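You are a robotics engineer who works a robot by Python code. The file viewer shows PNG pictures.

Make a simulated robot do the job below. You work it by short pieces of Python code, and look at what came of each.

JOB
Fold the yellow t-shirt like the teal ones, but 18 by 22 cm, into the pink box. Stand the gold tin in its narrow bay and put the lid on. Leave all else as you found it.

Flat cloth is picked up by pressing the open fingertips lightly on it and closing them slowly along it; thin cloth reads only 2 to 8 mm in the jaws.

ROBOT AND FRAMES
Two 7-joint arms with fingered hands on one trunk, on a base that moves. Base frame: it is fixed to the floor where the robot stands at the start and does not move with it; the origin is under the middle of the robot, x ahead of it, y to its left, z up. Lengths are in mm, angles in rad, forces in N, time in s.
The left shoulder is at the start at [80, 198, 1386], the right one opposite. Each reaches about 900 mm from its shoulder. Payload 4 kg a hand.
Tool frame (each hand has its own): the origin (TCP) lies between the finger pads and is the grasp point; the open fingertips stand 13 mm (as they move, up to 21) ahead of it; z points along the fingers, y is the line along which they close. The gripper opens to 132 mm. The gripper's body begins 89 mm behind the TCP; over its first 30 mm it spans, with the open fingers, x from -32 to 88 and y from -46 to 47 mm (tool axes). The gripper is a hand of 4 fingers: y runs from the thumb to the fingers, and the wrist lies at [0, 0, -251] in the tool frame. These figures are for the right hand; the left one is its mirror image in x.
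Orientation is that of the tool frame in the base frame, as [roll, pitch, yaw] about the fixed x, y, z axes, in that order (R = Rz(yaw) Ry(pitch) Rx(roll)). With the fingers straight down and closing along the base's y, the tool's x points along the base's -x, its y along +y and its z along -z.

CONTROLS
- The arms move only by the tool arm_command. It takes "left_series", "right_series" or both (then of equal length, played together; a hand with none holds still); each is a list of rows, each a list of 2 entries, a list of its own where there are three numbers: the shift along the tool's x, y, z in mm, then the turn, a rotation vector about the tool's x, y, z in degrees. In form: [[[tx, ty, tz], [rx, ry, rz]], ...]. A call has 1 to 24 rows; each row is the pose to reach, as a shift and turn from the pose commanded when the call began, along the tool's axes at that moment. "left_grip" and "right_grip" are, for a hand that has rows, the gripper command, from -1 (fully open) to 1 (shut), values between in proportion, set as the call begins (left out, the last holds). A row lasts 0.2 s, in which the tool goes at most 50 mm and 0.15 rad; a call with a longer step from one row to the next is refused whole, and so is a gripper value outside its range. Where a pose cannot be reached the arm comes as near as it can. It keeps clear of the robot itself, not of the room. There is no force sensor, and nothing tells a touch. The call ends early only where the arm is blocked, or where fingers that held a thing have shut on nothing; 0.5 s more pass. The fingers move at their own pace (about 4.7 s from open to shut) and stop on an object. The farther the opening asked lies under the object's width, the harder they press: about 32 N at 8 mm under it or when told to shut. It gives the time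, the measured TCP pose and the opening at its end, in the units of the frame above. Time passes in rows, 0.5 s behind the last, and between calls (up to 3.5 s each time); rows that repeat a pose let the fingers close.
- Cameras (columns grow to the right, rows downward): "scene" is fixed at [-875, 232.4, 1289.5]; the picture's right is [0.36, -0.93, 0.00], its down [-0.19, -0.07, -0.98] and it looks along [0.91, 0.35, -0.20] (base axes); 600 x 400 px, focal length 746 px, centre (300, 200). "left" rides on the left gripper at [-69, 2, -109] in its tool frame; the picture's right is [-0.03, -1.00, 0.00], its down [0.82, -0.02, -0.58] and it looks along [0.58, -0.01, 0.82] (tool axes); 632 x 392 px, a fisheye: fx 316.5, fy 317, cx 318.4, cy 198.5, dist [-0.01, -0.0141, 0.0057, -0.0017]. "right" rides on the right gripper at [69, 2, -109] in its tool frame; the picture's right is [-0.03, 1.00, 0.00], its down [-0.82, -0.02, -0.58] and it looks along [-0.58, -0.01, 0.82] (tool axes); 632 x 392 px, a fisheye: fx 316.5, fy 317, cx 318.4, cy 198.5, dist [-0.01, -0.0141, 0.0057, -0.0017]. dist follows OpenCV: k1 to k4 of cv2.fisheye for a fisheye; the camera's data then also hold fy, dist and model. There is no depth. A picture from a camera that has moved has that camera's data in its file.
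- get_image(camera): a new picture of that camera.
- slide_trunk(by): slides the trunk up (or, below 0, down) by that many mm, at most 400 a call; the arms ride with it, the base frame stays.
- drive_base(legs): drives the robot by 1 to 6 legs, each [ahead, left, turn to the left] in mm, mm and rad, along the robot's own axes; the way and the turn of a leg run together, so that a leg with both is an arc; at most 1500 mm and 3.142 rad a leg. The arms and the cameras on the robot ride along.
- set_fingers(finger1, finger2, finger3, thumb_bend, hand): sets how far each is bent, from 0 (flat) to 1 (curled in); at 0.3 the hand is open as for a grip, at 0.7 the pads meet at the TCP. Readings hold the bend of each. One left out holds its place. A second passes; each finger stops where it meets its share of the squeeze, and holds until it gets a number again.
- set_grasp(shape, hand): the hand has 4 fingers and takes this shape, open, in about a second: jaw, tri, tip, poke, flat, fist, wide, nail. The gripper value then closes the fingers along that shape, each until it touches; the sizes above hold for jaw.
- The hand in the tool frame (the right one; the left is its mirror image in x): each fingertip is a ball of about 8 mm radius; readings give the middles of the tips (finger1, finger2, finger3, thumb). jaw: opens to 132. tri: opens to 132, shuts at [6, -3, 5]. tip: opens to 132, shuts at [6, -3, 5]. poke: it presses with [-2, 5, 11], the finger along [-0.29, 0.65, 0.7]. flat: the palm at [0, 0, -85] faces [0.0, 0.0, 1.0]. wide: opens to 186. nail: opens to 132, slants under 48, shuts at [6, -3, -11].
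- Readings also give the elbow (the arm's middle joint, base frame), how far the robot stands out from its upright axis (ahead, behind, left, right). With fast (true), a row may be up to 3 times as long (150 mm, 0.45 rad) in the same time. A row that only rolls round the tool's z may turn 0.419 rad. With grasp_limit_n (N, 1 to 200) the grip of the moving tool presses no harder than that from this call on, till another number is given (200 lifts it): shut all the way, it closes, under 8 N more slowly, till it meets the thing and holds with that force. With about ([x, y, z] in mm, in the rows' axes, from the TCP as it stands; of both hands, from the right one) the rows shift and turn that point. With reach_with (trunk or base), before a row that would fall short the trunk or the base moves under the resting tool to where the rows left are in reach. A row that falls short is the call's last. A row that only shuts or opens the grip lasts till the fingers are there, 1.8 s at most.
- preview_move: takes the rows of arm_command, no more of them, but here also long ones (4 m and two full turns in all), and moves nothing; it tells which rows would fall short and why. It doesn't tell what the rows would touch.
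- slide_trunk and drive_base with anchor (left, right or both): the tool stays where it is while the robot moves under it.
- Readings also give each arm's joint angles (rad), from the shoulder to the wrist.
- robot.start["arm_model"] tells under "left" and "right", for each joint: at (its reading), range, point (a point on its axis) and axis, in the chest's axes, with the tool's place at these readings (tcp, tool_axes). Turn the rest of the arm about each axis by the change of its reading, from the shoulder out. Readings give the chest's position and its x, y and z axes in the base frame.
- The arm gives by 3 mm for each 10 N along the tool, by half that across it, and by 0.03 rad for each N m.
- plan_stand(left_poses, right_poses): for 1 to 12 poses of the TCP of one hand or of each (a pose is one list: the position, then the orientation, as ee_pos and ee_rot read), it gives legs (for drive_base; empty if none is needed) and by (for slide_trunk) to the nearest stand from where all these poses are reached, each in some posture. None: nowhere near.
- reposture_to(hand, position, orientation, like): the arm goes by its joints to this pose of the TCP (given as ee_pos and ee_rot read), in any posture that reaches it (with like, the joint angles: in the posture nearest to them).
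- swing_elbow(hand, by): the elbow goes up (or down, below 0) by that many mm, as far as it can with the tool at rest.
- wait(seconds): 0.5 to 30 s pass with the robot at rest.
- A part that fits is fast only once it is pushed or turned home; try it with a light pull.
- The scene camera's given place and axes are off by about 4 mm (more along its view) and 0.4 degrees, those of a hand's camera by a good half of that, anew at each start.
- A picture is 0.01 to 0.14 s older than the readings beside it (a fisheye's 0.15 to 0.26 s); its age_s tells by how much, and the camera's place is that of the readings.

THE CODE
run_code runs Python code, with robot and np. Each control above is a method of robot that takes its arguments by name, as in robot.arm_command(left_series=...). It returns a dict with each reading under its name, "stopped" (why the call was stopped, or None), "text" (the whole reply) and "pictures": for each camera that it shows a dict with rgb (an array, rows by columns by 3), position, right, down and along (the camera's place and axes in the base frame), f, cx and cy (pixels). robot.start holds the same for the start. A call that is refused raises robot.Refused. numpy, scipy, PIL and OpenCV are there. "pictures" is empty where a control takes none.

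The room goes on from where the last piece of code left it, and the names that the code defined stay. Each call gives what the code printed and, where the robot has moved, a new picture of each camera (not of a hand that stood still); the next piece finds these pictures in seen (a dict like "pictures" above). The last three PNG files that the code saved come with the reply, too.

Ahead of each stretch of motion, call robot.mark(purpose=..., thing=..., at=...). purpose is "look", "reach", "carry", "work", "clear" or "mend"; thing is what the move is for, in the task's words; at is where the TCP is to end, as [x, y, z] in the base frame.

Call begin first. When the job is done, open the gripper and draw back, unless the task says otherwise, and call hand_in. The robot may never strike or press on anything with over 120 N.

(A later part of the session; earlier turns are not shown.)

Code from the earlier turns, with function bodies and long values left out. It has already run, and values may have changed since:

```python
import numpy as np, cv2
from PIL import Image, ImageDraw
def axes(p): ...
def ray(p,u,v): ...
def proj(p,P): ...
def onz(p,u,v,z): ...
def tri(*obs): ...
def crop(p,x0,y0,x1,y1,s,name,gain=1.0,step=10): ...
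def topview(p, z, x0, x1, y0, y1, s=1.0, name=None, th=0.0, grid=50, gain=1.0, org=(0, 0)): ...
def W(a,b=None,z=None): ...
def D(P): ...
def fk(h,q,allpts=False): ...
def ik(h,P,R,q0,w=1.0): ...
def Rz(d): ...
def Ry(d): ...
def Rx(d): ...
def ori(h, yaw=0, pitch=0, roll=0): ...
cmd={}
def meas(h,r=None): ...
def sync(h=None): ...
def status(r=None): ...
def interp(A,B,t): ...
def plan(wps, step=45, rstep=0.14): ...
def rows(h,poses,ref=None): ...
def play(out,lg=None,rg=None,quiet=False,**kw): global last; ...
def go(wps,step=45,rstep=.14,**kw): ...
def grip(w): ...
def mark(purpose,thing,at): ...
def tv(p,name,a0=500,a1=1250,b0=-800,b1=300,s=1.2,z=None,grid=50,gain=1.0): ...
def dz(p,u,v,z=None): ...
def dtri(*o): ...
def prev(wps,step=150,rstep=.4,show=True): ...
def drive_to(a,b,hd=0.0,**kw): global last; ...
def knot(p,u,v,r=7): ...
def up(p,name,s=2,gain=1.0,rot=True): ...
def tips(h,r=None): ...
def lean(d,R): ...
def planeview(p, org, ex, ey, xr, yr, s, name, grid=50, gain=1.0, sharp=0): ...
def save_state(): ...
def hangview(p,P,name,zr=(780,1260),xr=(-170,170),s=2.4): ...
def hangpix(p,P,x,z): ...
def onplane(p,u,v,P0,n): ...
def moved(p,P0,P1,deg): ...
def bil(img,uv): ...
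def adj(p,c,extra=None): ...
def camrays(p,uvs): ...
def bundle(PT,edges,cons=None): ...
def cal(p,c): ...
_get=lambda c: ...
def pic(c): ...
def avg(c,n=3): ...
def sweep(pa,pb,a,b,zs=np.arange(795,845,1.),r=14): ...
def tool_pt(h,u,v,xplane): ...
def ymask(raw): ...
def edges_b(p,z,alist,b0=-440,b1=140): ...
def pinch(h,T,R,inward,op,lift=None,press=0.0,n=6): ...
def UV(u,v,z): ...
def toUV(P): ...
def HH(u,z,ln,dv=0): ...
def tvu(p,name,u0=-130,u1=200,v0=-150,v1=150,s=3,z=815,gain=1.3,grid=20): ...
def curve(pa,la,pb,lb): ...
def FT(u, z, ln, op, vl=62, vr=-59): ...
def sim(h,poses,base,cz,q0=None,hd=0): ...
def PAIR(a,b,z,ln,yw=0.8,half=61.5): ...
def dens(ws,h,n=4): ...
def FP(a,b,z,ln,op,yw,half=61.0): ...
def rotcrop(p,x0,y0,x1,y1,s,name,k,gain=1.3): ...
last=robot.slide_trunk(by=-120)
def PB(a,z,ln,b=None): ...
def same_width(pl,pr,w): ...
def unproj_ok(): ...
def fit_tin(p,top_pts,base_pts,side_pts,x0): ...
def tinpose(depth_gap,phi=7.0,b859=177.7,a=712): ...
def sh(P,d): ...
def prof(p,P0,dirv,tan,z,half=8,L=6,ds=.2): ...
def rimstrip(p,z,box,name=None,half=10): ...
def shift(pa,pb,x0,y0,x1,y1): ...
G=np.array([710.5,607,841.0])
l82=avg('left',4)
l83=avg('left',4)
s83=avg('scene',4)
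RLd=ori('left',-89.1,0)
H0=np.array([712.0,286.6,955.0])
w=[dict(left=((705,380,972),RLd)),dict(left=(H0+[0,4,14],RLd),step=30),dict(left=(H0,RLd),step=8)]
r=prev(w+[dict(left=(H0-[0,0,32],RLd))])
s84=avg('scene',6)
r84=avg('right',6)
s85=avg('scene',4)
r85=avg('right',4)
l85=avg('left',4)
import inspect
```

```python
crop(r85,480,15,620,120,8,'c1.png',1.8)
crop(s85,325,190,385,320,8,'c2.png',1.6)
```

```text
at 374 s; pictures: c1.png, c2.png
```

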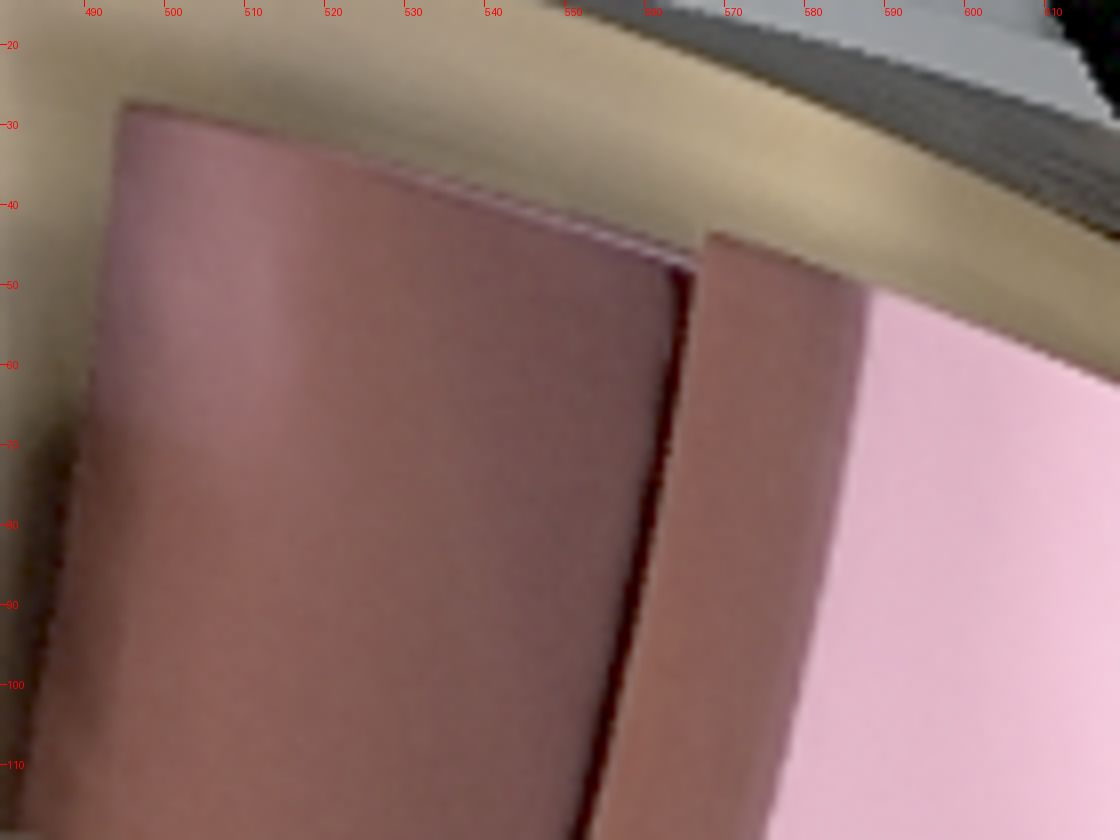

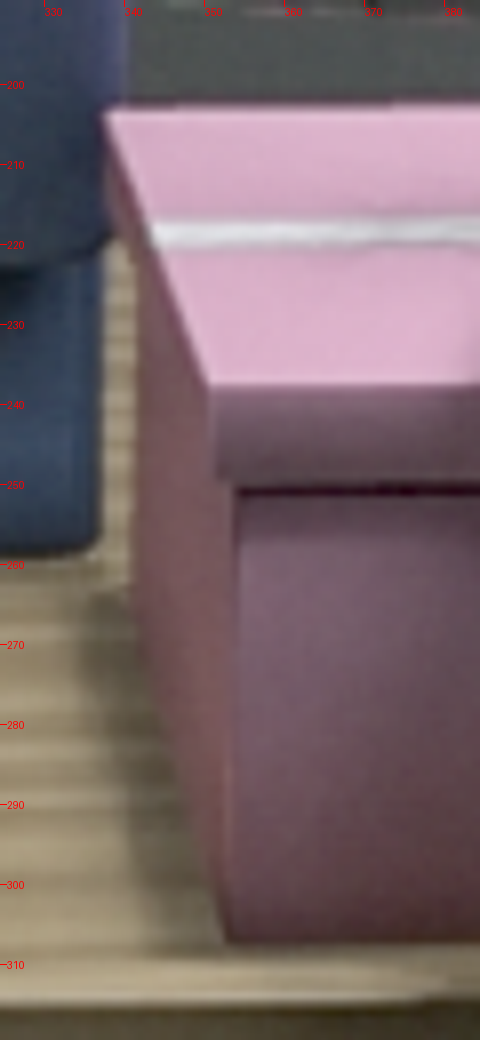

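```python
print('lid near-right bottom', dz(r85,567.7,43.4,912.3), 'top', dz(r85,588.5,50.2,938.3))
print('box near-right top', dz(r85,563.0,46.5,907.7), 'bottom', dz(r85,494.8,27.3,800))
P0=np.array([712,286.3-142,0]); n=np.array([-np.sin(np.radians(.9)),np.cos(np.radians(.9)),0])
for name,u,v,off in [('lidbot',567.7,43.4,-4.3),('lidtop',588.5,50.2,-4.3),('boxtop',563.0,46.5,0),('boxbot',494.8,27.3,0),('lidbot2',553.7,118,-4.3),('boxtop2',550.8,118,0)]:
    print(name, np.round(onplane(r85,u,v,P0+n*off,n),1))
n2=np.array([np.cos(np.radians(.9)),np.sin(np.radians(.9)),0]); P1=np.array([712.6-131,286.3,0])
for name,u,v,off in [('lid NL bot',351.3,249.8,-4),('lid NL top',350.6,237.4,-4),('box NL top',353.9,251.6,0),('box NL bot',352.9,307.2,0)]:
    print(name, np.round(onplane(s85,u,v,P1+n2*off,n2),1))
P2=np.array([712.6+131,286.3,0])
for name,u,v,off in [('lid FL top',337.2,203.2,4),('box FL',341.6,226,0),('box FL',341.2,260,0),('lid FL bot',337.7,213,4)]:
    print(name, np.round(onplane(s85,u,v,P2+n2*off,n2),1))
```

```text
lid near-right bottom [579.9 140.3 912.3] top [579.4 136.5 938.3]
box near-right top [583.3 140.1 907.7] bottom [584.5 141.5 800. ]
lidbot [579.9 137.9 914.8]
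lidtop [579.4 137.9 937. ]
boxtop [583.4 142.3 905.4]
boxbot [584.5 142.3 798.6]
lidbot2 [636.8 138.8 915. ]
boxtop2 [639.6 143.2 907.1]
lid NL bot [575.3 430.5 913.5]
lid NL top [575.3 432.1 936.7]
box NL top [579.4 425.3 908.8]
box NL bot [579.4 425.5 801.9]
lid FL top [845.2 439.1 939.1]
box FL [841.4 429.3 889.3]
box FL [841.4 429.2 812.6]
lid FL bot [845.2 437.8 917.4]
at 374 s; pictures: none, as the robot has not moved
```

```python
from scipy import ndimage as ndi
def edge_row(img,v,u0,u1,ch):
    g=ch(img[v,u0:u1].astype(float)); d=np.abs(np.diff(g)); k=np.argmax(d)
    lo=max(k-2,0); hi=min(k+3,len(d)); w=d[lo:hi]; 
    return u0+ (np.arange(lo,hi)*w).sum()/w.sum()+1.0
def edge_col(img,u,v0,v1,ch):
    g=ch(img[v0:v1,u].astype(float)); d=np.abs(np.diff(g)); k=np.argmax(d)
    lo=max(k-2,0); hi=min(k+3,len(d)); w=d[lo:hi]
    return v0+ (np.arange(lo,hi)*w).sum()/w.sum()+1.0
lum=lambda x:x.mean(-1)
pk=lambda x:x[...,2]-x[...,1]*0.9
im=l85['rgb']
# left camera: near edge (left in picture), far edge (right in the picture), right edge (bottom)
pts=[]
for v in list(range(10,140,10))+list(range(190,240,10)):
    uc=np.interp(v,[0,70,145,180,240],[49,56,75,87,113]); u=edge_row(im,v,int(uc)-8,int(uc)+8,lambda x:x[...,0])
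    pts.append(dz(l85,u,v+.5,938.3))
pts=np.array(pts); print('near',np.round(pts[:,:2],1).tolist()); print(np.degrees(-np.polyfit(pts[:,1],pts[:,0],1)[0]))
pts=[]
for v in list(range(10,150,10))+list(range(200,245,10)):
    uc=np.interp(v,[0,70,160,192,245],[597,587,561,549,521]); u=edge_row(im,v,int(uc)-8,int(uc)+8,lambda x:x[...,2])
    pts.append(dz(l85,u,v+.5,938.3))
pts=np.array(pts); print('far',np.round(pts[:,:2],1).tolist()); print(np.degrees(-np.polyfit(pts[:,1],pts[:,0],1)[0]))
pts=[]
for u in list(range(232,290,10))+list(range(340,400,10)):
    v=edge_col(im,u,322,342,lambda x:x[...,2]); pts.append(dz(l85,u+.5,v,938.3))
pts=np.array(pts); print('right',np.round(pts[:,:2],1).tolist()); print(np.degrees(np.polyfit(pts[:,0],pts[:,1],1)[0]))
im=s85['rgb']
pts=[]
for v in list(range(205,216,2))+list(range(223,236,2)):
    uc=np.interp(v,[203,237],[337.2,350.6]); u=edge_row(im,v,int(uc)-3,int(uc)+5,lum); pts.append(dz(s85,u,v+.5,938.3))
pts=np.array(pts); print('scene lid left',np.round(pts[:,:2],1).tolist()); print(np.degrees(np.polyfit(pts[:,0],pts[:,1],1)[0]))
crop(s85,330,195,360,270,14,'c2.png',2.0)
```

```text
near [[577.0, 374.8], [577.1, 369.3], [576.9, 363.8], [576.9, 358.3], [577.3, 352.7], [577.3, 347.2], [577.4, 341.7], [577.4, 336.1], [577.4, 330.5], [577.5, 324.8], [577.6, 319.0], [577.5, 313.1], [577.8, 307.1], [578.1, 268.1], [578.3, 260.8], [578.3, 253.3], [578.4, 245.4], [578.4, 237.2]]
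0.6548618666687449
far [[845.4, 387.5], [845.6, 381.8], [845.7, 376.0], [845.9, 370.4], [845.9, 364.7], [846.0, 359.0], [846.2, 353.4], [846.3, 347.7], [846.2, 341.9], [846.5, 336.1], [846.6, 330.3], [846.7, 324.3], [846.8, 318.3], [846.9, 312.1], [847.7, 271.8], [847.7, 264.3], [847.8, 256.5], [848.1, 248.3], [848.2, 239.8]]
1.0499609287863094
right [[650.3, 140.8], [658.4, 140.6], [666.3, 140.3], [674.3, 140.6], [682.1, 140.7], [689.9, 140.6], [734.6, 140.5], [742.5, 140.0], [750.3, 140.2], [758.3, 140.3], [766.4, 140.1], [774.5, 140.1]]
-0.2828349724132184
scene lid left [[826.6, 437.3], [807.7, 437.4], [789.2, 436.8], [771.2, 436.0], [753.5, 435.6], [736.3, 435.6], [670.9, 434.2], [655.4, 434.0], [640.3, 433.7], [625.4, 433.2], [610.9, 433.2], [596.6, 433.0], [582.6, 432.6]]
1.1368621741576126
at 374 s; pictures: c2.png
```

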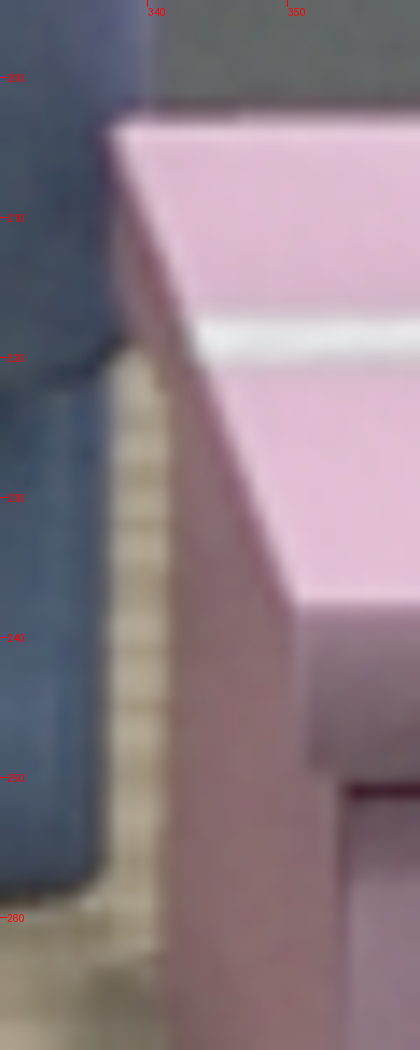

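```python
im=s85['rgb'].astype(float)
for u in range(358,456,12):
    g=im[232:258,u:u+8].mean((1,2))
    print(u,np.round(g).astype(int).tolist())
for u in [360,400,450]:
    v=edge_col(s85['rgb'],u,232,243,lum); print(u,v,np.round(onplane(s85,u+.5,v,P1-5*n2,n2),1))
im=r85['rgb'].astype(float)
for v in [55,75,95,115,135,155]:
    uc=np.interp(v,[50,118,170],[565,552,538]); u0=int(uc)-6
    g=im[v,u0:u0+14].mean(-1)
    ut=edge_row(r85['rgb'],v,u0+18,u0+36,lum)
    print(v,u0,np.round(g).astype(int).tolist(),round(ut,1),np.round(dz(r85,ut,v+.5,937),1))
```

```text
358 [175, 174, 174, 175, 177, 178, 107, 76, 71, 64, 58, 54, 51, 47, 43, 39, 37, 37, 25, 9, 30, 35, 37, 40, 43, 53]
370 [177, 177, 177, 177, 180, 176, 98, 73, 68, 62, 56, 52, 48, 46, 42, 39, 38, 38, 17, 7, 30, 34, 37, 40, 43, 50]
382 [146, 143, 140, 139, 138, 120, 60, 46, 45, 42, 41, 39, 39, 38, 37, 36, 37, 38, 16, 8, 27, 27, 28, 30, 31, 34]
394 [102, 102, 102, 104, 104, 84, 46, 40, 39, 38, 37, 37, 36, 36, 36, 36, 36, 38, 9, 6, 23, 24, 24, 24, 25, 26]
406 [101, 101, 101, 103, 104, 75, 44, 41, 40, 38, 37, 36, 35, 36, 35, 35, 35, 38, 9, 5, 23, 24, 23, 23, 25, 26]
418 [117, 116, 113, 109, 107, 73, 47, 43, 41, 39, 38, 37, 36, 35, 35, 34, 35, 33, 8, 12, 25, 26, 27, 28, 28, 30]
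430 [162, 167, 168, 177, 177, 101, 77, 73, 65, 56, 52, 49, 46, 42, 38, 35, 34, 30, 12, 37, 47, 48, 50, 54, 52, 55]
442 [189, 190, 190, 192, 195, 121, 84, 76, 66, 57, 51, 47, 43, 40, 36, 32, 33, 22, 6, 29, 50, 54, 56, 59, 56, 58]
454 [151, 151, 152, 154, 153, 99, 75, 69, 62, 57, 53, 52, 49, 47, 45, 44, 44, 37, 31, 42, 54, 56, 56, 58, 56, 58]
360 238.2941176470588 [574.6 414.2 935.2]
400 237.78865979381445 [575.7 341.8 935.6]
450 237.3221649484536 [577.2 250.8 935.7]
55 558 [35, 35, 35, 33, 29, 24, 8, 6, 50, 56, 54, 55, 54, 51] 588.5 [582.8 138.8 937. ]
75 554 [37, 39, 39, 37, 33, 26, 11, 3, 8, 55, 57, 53, 53, 53] 585.4 [596.7 139.3 937. ]
95 550 [39, 40, 38, 37, 36, 29, 19, 3, 6, 51, 59, 57, 56, 56] 581.3 [610.8 139.6 937. ]
115 546 [40, 41, 39, 36, 34, 27, 11, 4, 26, 63, 58, 56, 56, 55] 577.0 [625.2 140.2 937. ]
135 541 [42, 41, 38, 36, 29, 24, 6, 4, 30, 65, 60, 57, 57, 56] 571.4 [640.1 140.3 937. ]
155 536 [42, 40, 39, 36, 25, 7, 3, 19, 61, 62, 59, 59, 59, 58] 565.4 [655.7 140.8 937. ]
at 374 s; pictures: none, as the robot has not moved
```

```python
mark('work','lid',(711.5,284.6,925))
H1=np.array([711.5,284.6,953.0])
go([dict(left=(H1,RLd),n=2),dict(left=(H1+[0,0,-10],RLd),step=3)])
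s86=avg('scene',4); r86=avg('right',4); l86=avg('left',2)
print(shift(l85,l86,40,20,140,180), shift(l85,l86,500,20,620,220), shift(l85,l86,230,300,400,350))
crop(r86,480,15,620,120,8,'c1.png',1.8)
crop(s86,325,190,465,320,8,'c2.png',1.6)
```

```text
left [712.2 285.3 941.8] ypr [-89.1  -0.1  -0.2] w 17.5 jaw q [-0.29, -0.06, 1.37, 0.6, 0.95, -2.46, -1.88] elb [ 423.4  372.5 1127. ] cmd err [ 0.7  0.7 -1.2]
right [650.8 -30.9 983.2] ypr [ 1.1 -0.2  0.1] w 123.8 jaw q [0.14, -0.44, 1.64, 0.86, 1.85, 2.86, 0.12] elb [ 365.3    9.9 1125. ] cmd err [ 0.8 -0.9 -1.8]
base [188.1 223.9] 0.1 chest z 1303.7 t 375.5 stopped None
(array([ 2.8, -3.4], dtype=float32), 0.991) (array([2.9, 5.4], dtype=float32), 0.98) (array([-1.7,  0.4], dtype=float32), 0.988)
at 376 s; pictures: scene, left, c1.png, c2.png
```

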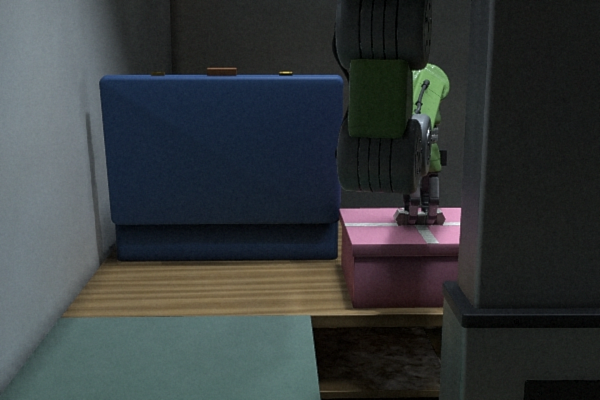

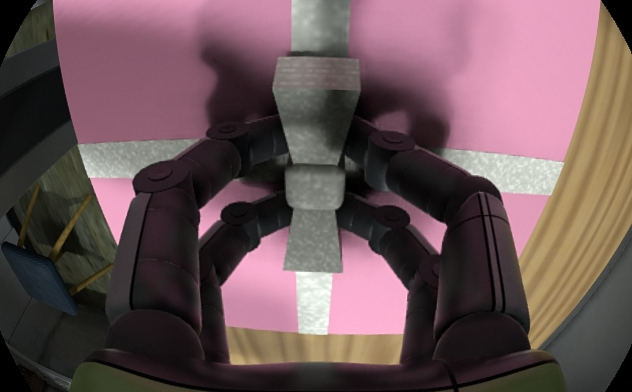

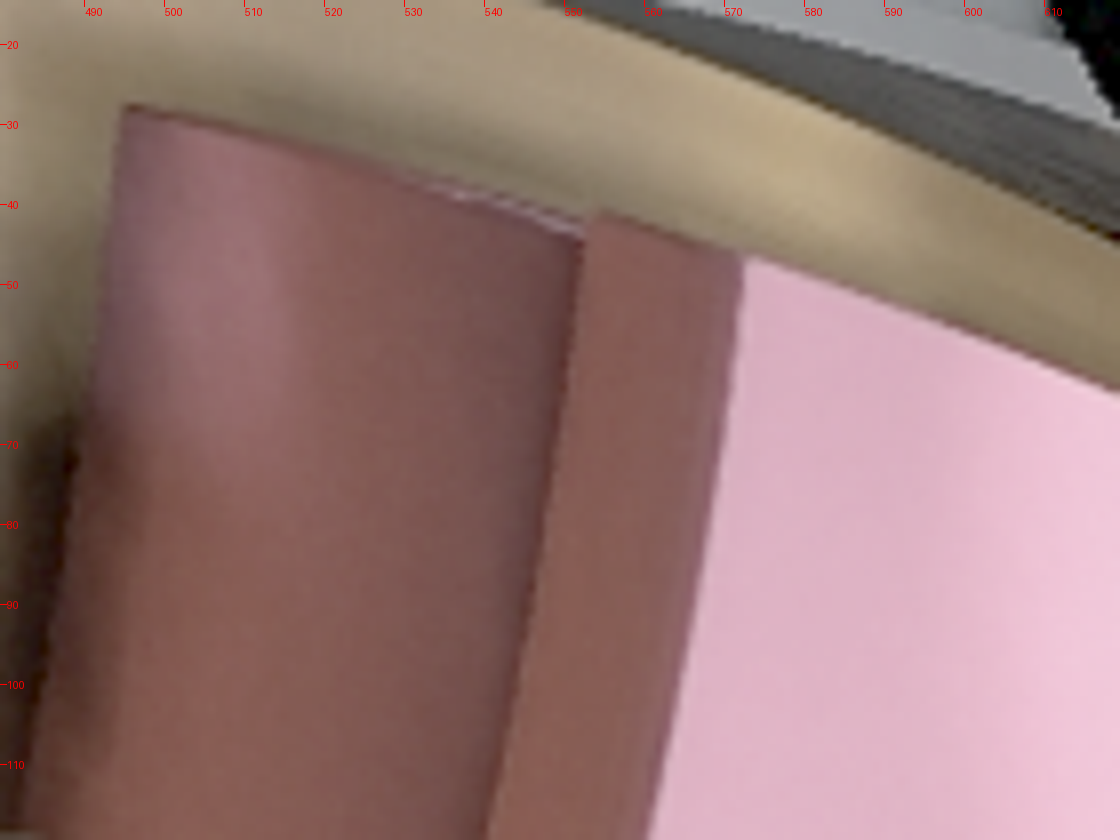

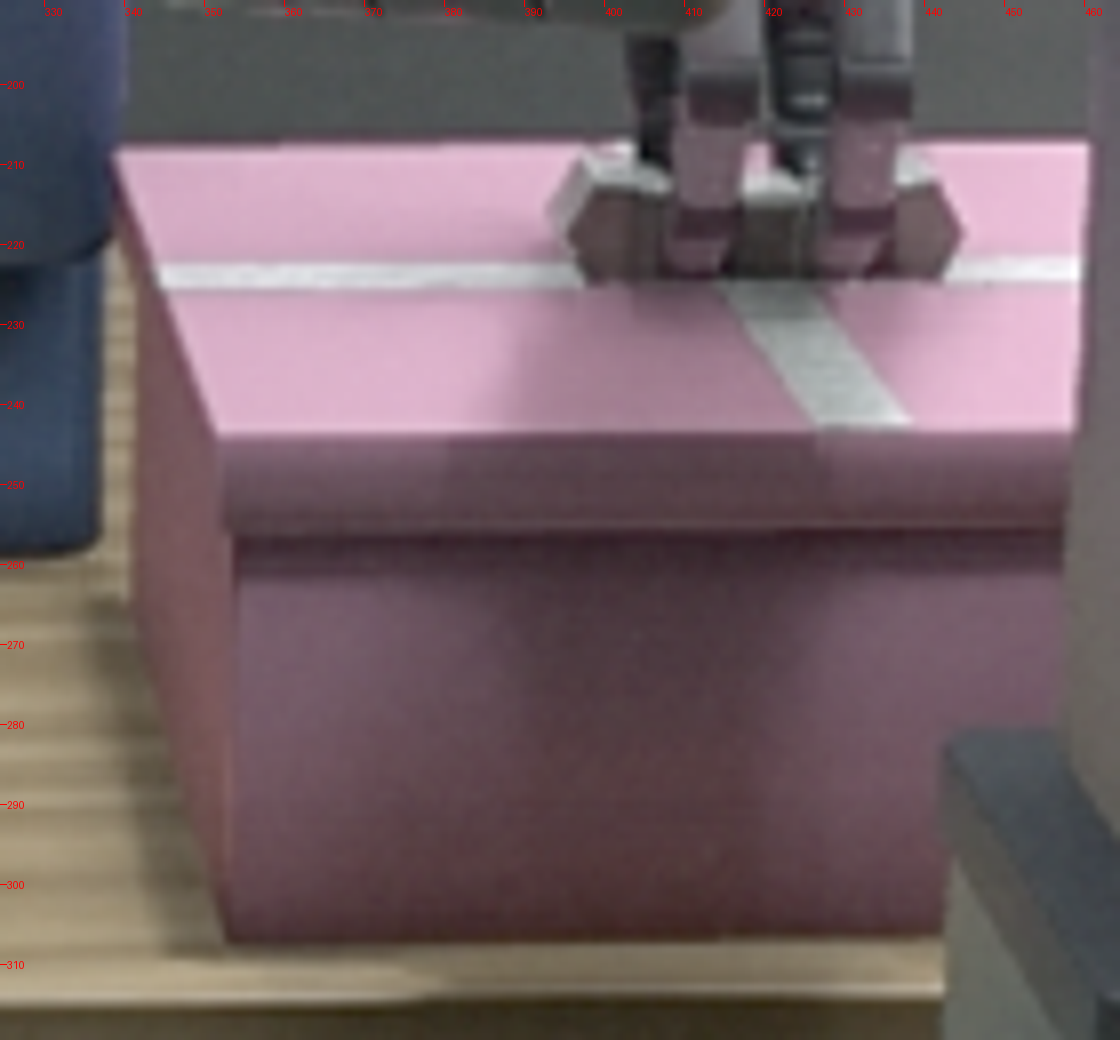

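```python
go([dict(left=(np.array([711.5,284.6,930.0]),RLd),step=5),dict(left=(np.array([711.5,284.6,923.5]),RLd),step=2.5)])
s87=avg('scene',4); r87=avg('right',4); l87=avg('left',2)
crop(r87,480,15,620,120,8,'c1.png',1.8)
crop(s87,325,190,465,320,8,'c2.png',1.6)
for u in [360,400,450]:
    v=edge_col(s87['rgb'],u,244,257,lum); print(u,v,np.round(onplane(s87,u+.5,v,P1-5*n2,n2),1))
```

```text
left [712.1 285.2 926.6] ypr [-89.1  -0.   -0.1] w 17.6 jaw q [-0.29, -0.06, 1.32, 0.63, 0.92, -2.41, -1.91] elb [ 422.5  372.9 1119. ] cmd err [0.6 0.6 3.1]
right [650.3 -30.9 983.5] ypr [ 1.1 -0.1  0.1] w 123.8 jaw q [0.14, -0.44, 1.64, 0.86, 1.85, 2.86, 0.12] elb [ 365.3    9.9 1125. ] cmd err [ 0.3 -0.9 -1.5]
base [188.1 223.9] 0.1 chest z 1303.9 t 377.0 stopped None
360 252.18429003021149 [574.6 413.8 909.1]
400 251.91623036649216 [575.7 341.  909. ]
450 251.34864864864863 [577.2 249.7 909.3]
at 377 s; pictures: scene, left, c1.png, c2.png
```

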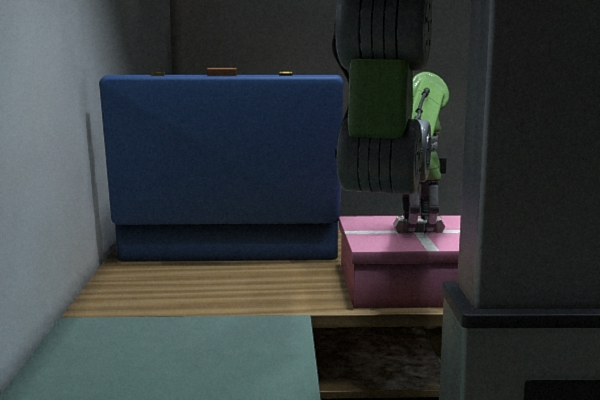

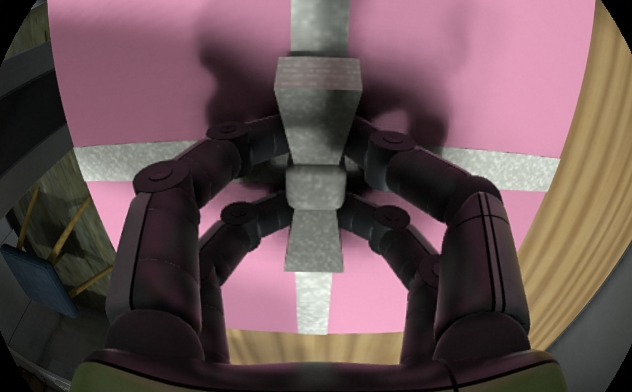

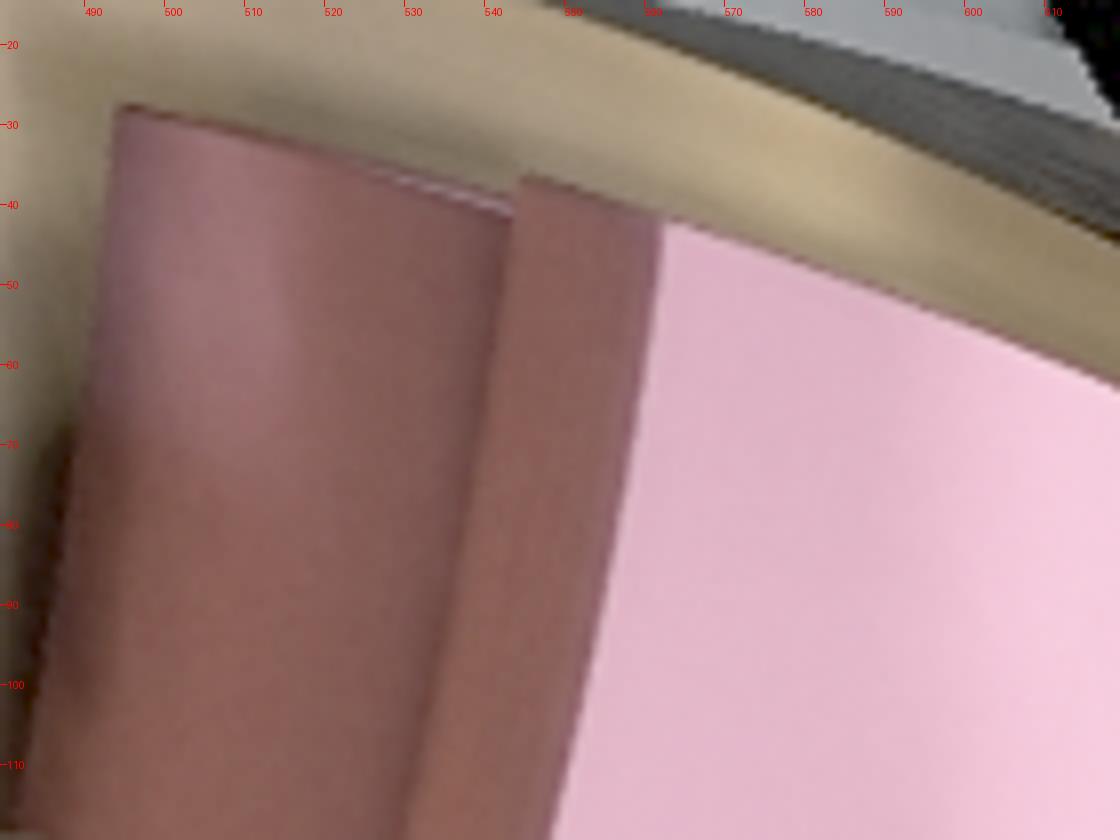

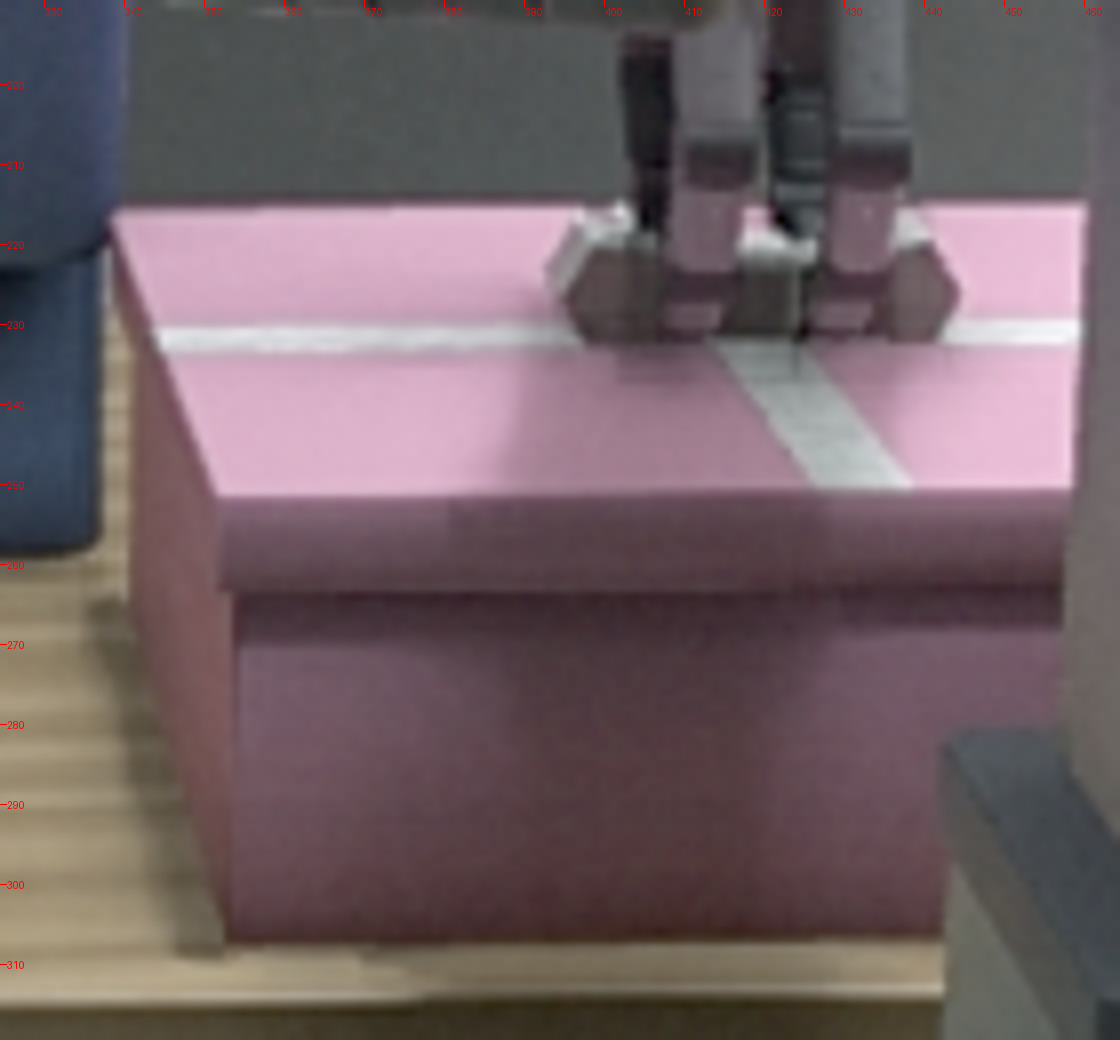

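```python
wp=[dict(left=(np.array([711.5,284.6,975.0]),RLd),step=20),dict(left=(np.array([690,290,1020.0]),RLd),step=35),dict(left=(np.array([640,300,1050.0]),RLd),step=40)]
r=prev(wp); print(r['text'][:300])
assert 'every row' in r['text']
mark('clear','lid',(640,300,1050))
go([dict(left=(np.array([711.5,284.6,927.5]),RLd),n=5)],lg=grip(50))
assert last is not None
print(tips('left'))
```

```text
7 rows: left hand would fall short: row 6, 7 (row 6: joint 3, 6 at its end (1 is at the shoulder); short by 21.0 mm and 0.0 rad; the last pose is in reach with the trunk moved by 100.0 mm; with reach_with the robot looks for a place from which the rows are in reach)
left hand would fall short: row 6, 7 (row 6: joint 3, 6 at its end (1 is at the shoulder); short by 21.0 mm and 0.0 rad; the last pose is in reach with the trunk moved by 100.0 mm; with reach_with the robot looks for a place from which the rows are in reach)
left fingertips at the last pose, as now 
Traceback (most recent call last):
  File "code169", line 3, in <module>
    assert 'every row' in r['text']
           ^^^^^^^^^^^^^^^^^^^^^^^^
AssertionError
at 377 s; pictures: scene
```

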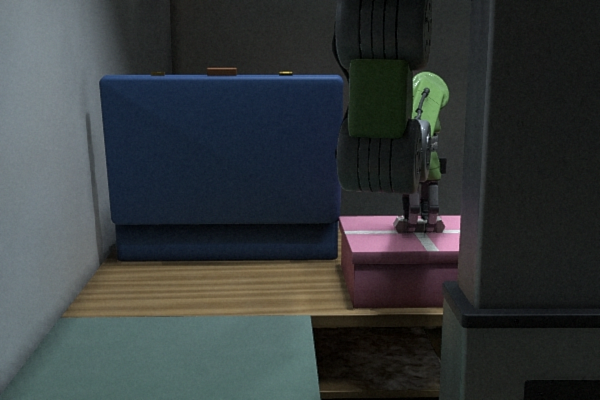

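```python
for end,R in [((640,300,1010),RLd),((620,300,1040),lean(20,RLd)),((600,300,1040),lean(30,RLd)),((560,300,1030),lean(30,RLd)),((620,300,1040),lean(-20,RLd))]:
    wp=[dict(left=(np.array([711.5,284.6,972.0]),RLd),step=20),dict(left=(np.array(end,float),R),step=40)]
    r=prev(wp); print(end,np.round(R[:,2],2),'every row' in r['text'])
```

```text
6 rows: left hand would fall short: row 6 (row 6: joint 3, 6 at its end (1 is at the shoulder); short by 19.0 mm and 0.0 rad; the last pose is in reach with the trunk moved by 50.0 mm; with reach_with the robot looks for a place from which the rows are in reach)
(640, 300, 1010) [ 0.  0. -1.] False
6 rows: every row is in reach
(620, 300, 1040) [ 0.3  0.  -0.9] True
7 rows: every row is in reach
(600, 300, 1040) [ 0.5  0.  -0.9] True
8 rows: every row is in reach
(560, 300, 1030) [ 0.5  0.  -0.9] True
6 rows: left hand would fall short: row 5, 6 (row 5: joint 3, 6 at its end (1 is at the shoulder); short by 28.0 mm and 0.087 rad; the last pose is in reach with the trunk moved by 100.0 mm; with reach_with the robot looks for a place from which the rows are in reach)
(620, 300, 1040) [-0.3  0.  -0.9] False
at 377 s; pictures: scene
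```

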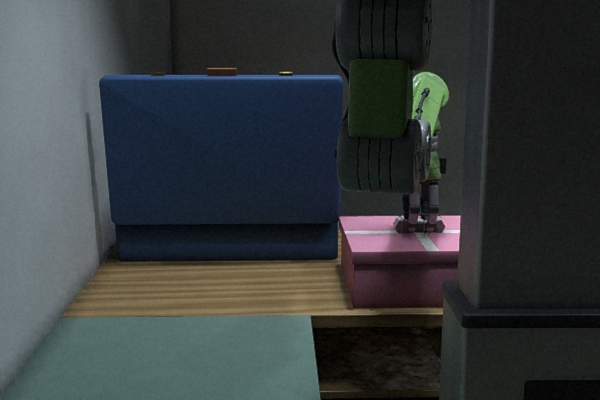

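```python
mark('clear','lid',(620,300,1040))
go([dict(left=(np.array([711.5,284.6,928.0]),RLd),n=4)],lg=grip(48))
wp=[dict(left=(np.array([711.5,284.6,972.0]),RLd),step=20),dict(left=(np.array([620,300,1040.]),lean(20,RLd)),step=35)]
go(wp,lg=grip(110))
s88=avg('scene',4); r88=avg('right',4); l88=avg('left',4)
up(l88,'l88.png'); up(r88,'r88.png'); crop(s88,325,190,465,320,8,'c2.png',1.6)
for u in [360,400,450]:
    v=edge_col(s88['rgb'],u,244,257,lum); print(u,v,np.round(onplane(s88,u+.5,v,P1-5*n2,n2),1))
for u in [350,380,450]:
    v=edge_col(s88['rgb'],u,210,221,lum); print(u,v,np.round(onplane(s88,u+.5,v,P2+5*n2,n2),1))
```

```text
left [711.1 285.8 927.3] ypr [-89.   -0.1  -0.3] w 48.6 jaw q [-0.29, -0.07, 1.33, 0.62, 0.92, -2.42, -1.91] elb [ 421.5  373.3 1120. ] cmd err [-0.4  1.2 -0.7]
right [650.5 -30.5 983.5] ypr [ 1.1 -0.2  0.1] w 123.8 jaw q [0.14, -0.44, 1.64, 0.86, 1.85, 2.86, 0.12] elb [ 365.3    9.9 1125. ] cmd err [ 0.5 -0.5 -1.5]
base [188.1 223.9] 0.1 chest z 1303.7 t 378.2 stopped None
left [ 620.1  300.6 1040.5] ypr [-89.3   0.3  20. ] w 108.4 jaw q [-0.42, -0.78, 1.67, 1.39, 0.87, -2.55, -1.76] elb [ 300.6  404.9 1107. ] cmd err [0.1 0.6 0.5]
right [649.8 -30.3 983.8] ypr [ 1.1 -0.2  0.1] w 123.8 jaw q [0.14, -0.43, 1.64, 0.85, 1.85, 2.86, 0.12] elb [ 366.2    9.5 1125. ] cmd err [-0.2 -0.3 -1.2]
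base [188.1 223.9] 0.1 chest z 1303.7 t 380.1 stopped None
360 251.7787610619469 [574.6 413.8 909.9]
400 251.2415902140673 [575.7 341.  910.3]
450 250.86125654450262 [577.2 249.7 910.2]
350 215.81367924528303 [846.7 409.8 910.7]
380 215.77713178294573 [847.7 344.6 910.3]
450 215.2565789473684 [850.1 191.7 910.4]
at 380 s; pictures: scene, left, l88.png, r88.png, c2.png
```

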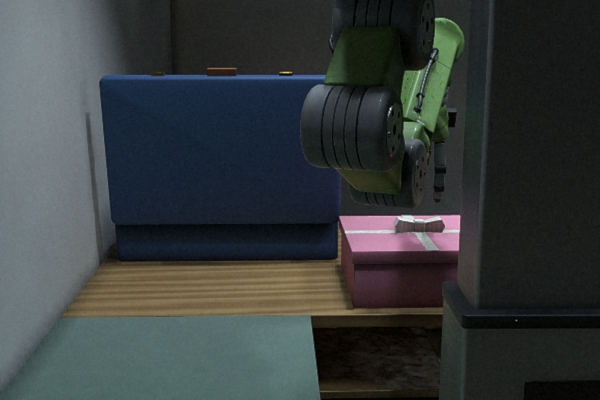

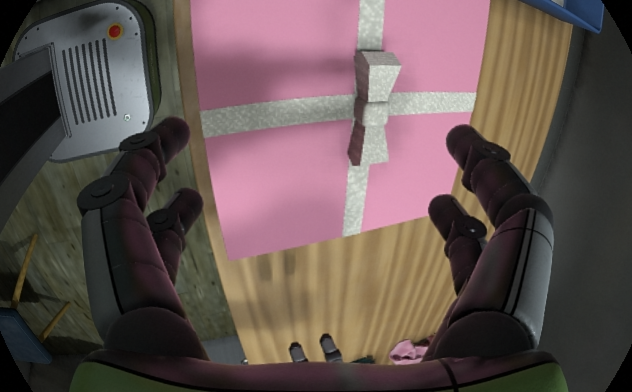

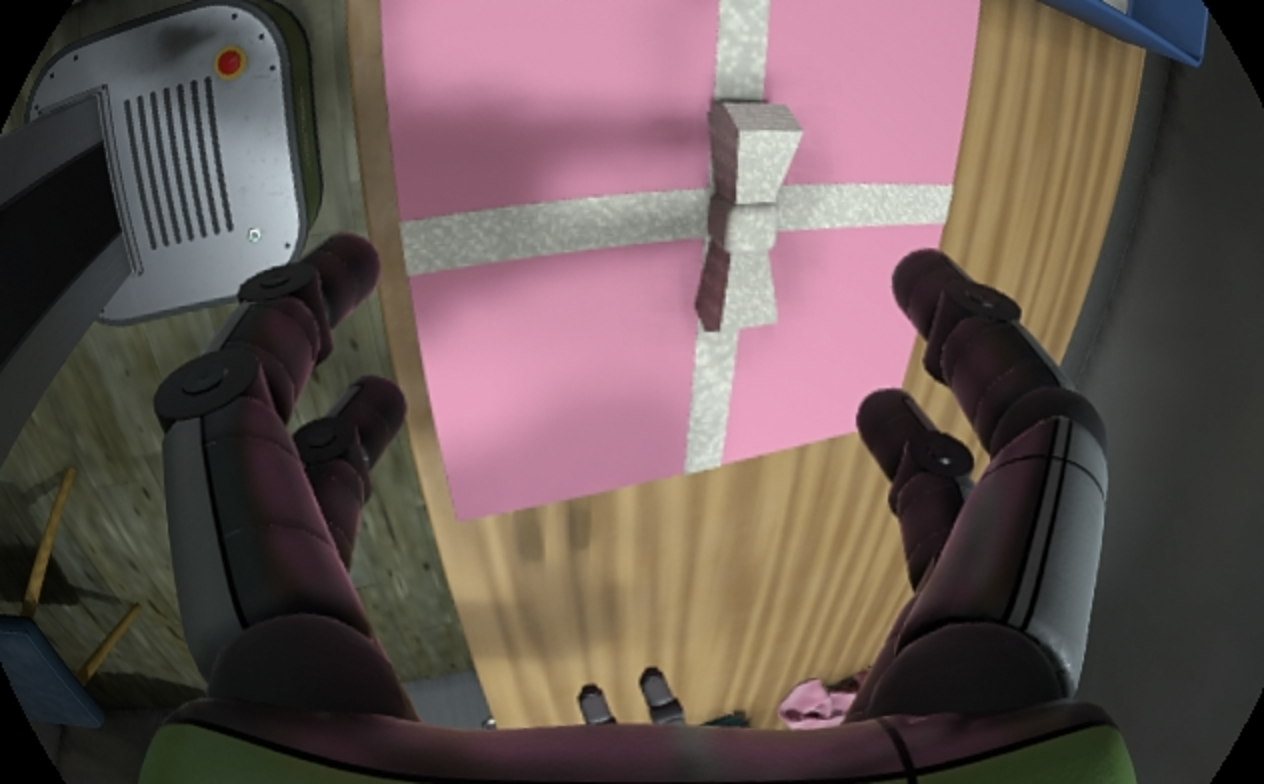

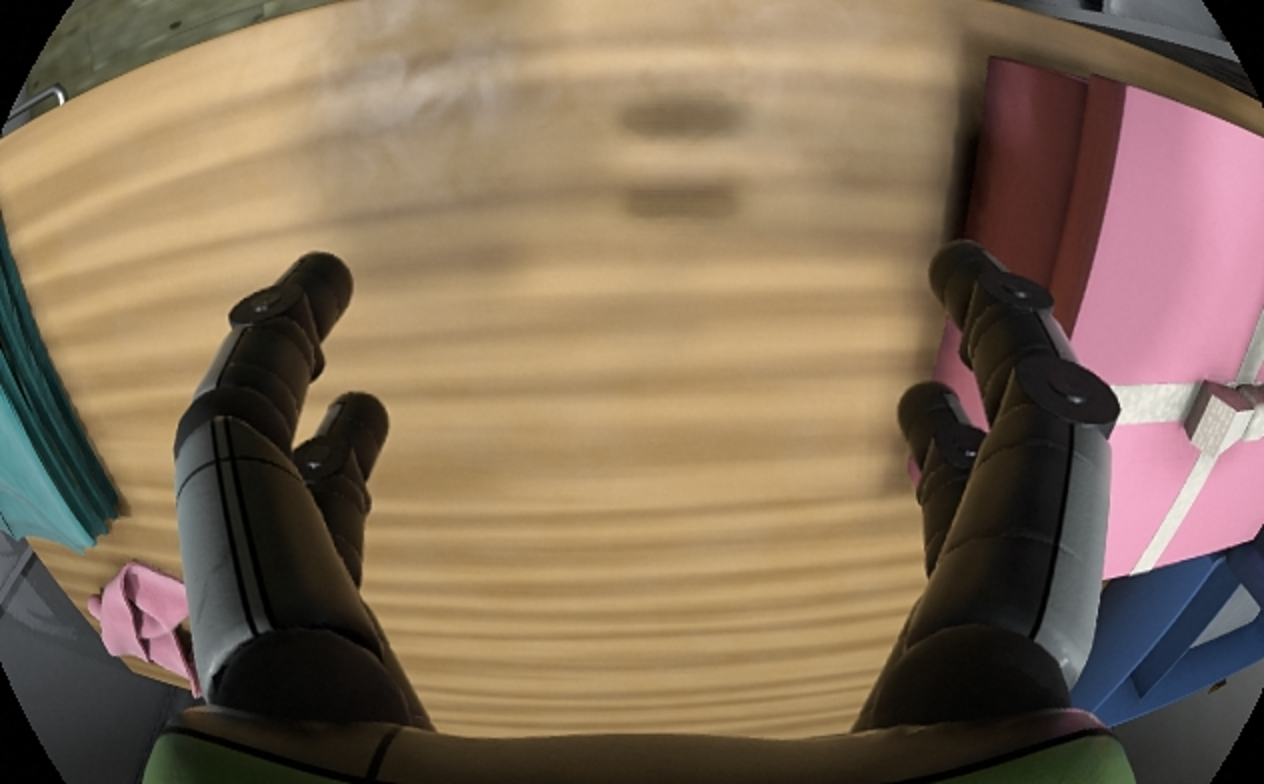

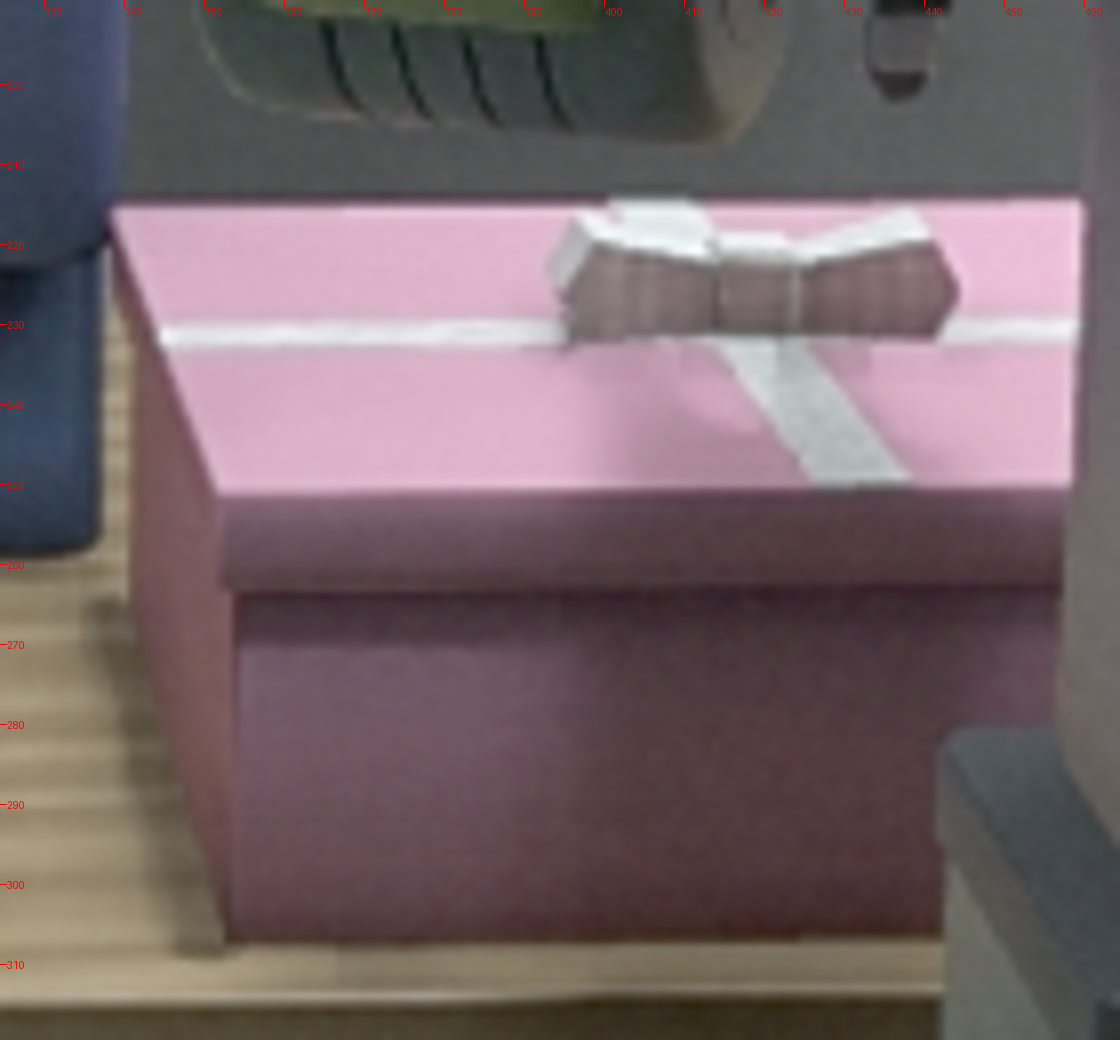

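Request:
hand_in()

```text
Handed in.
```

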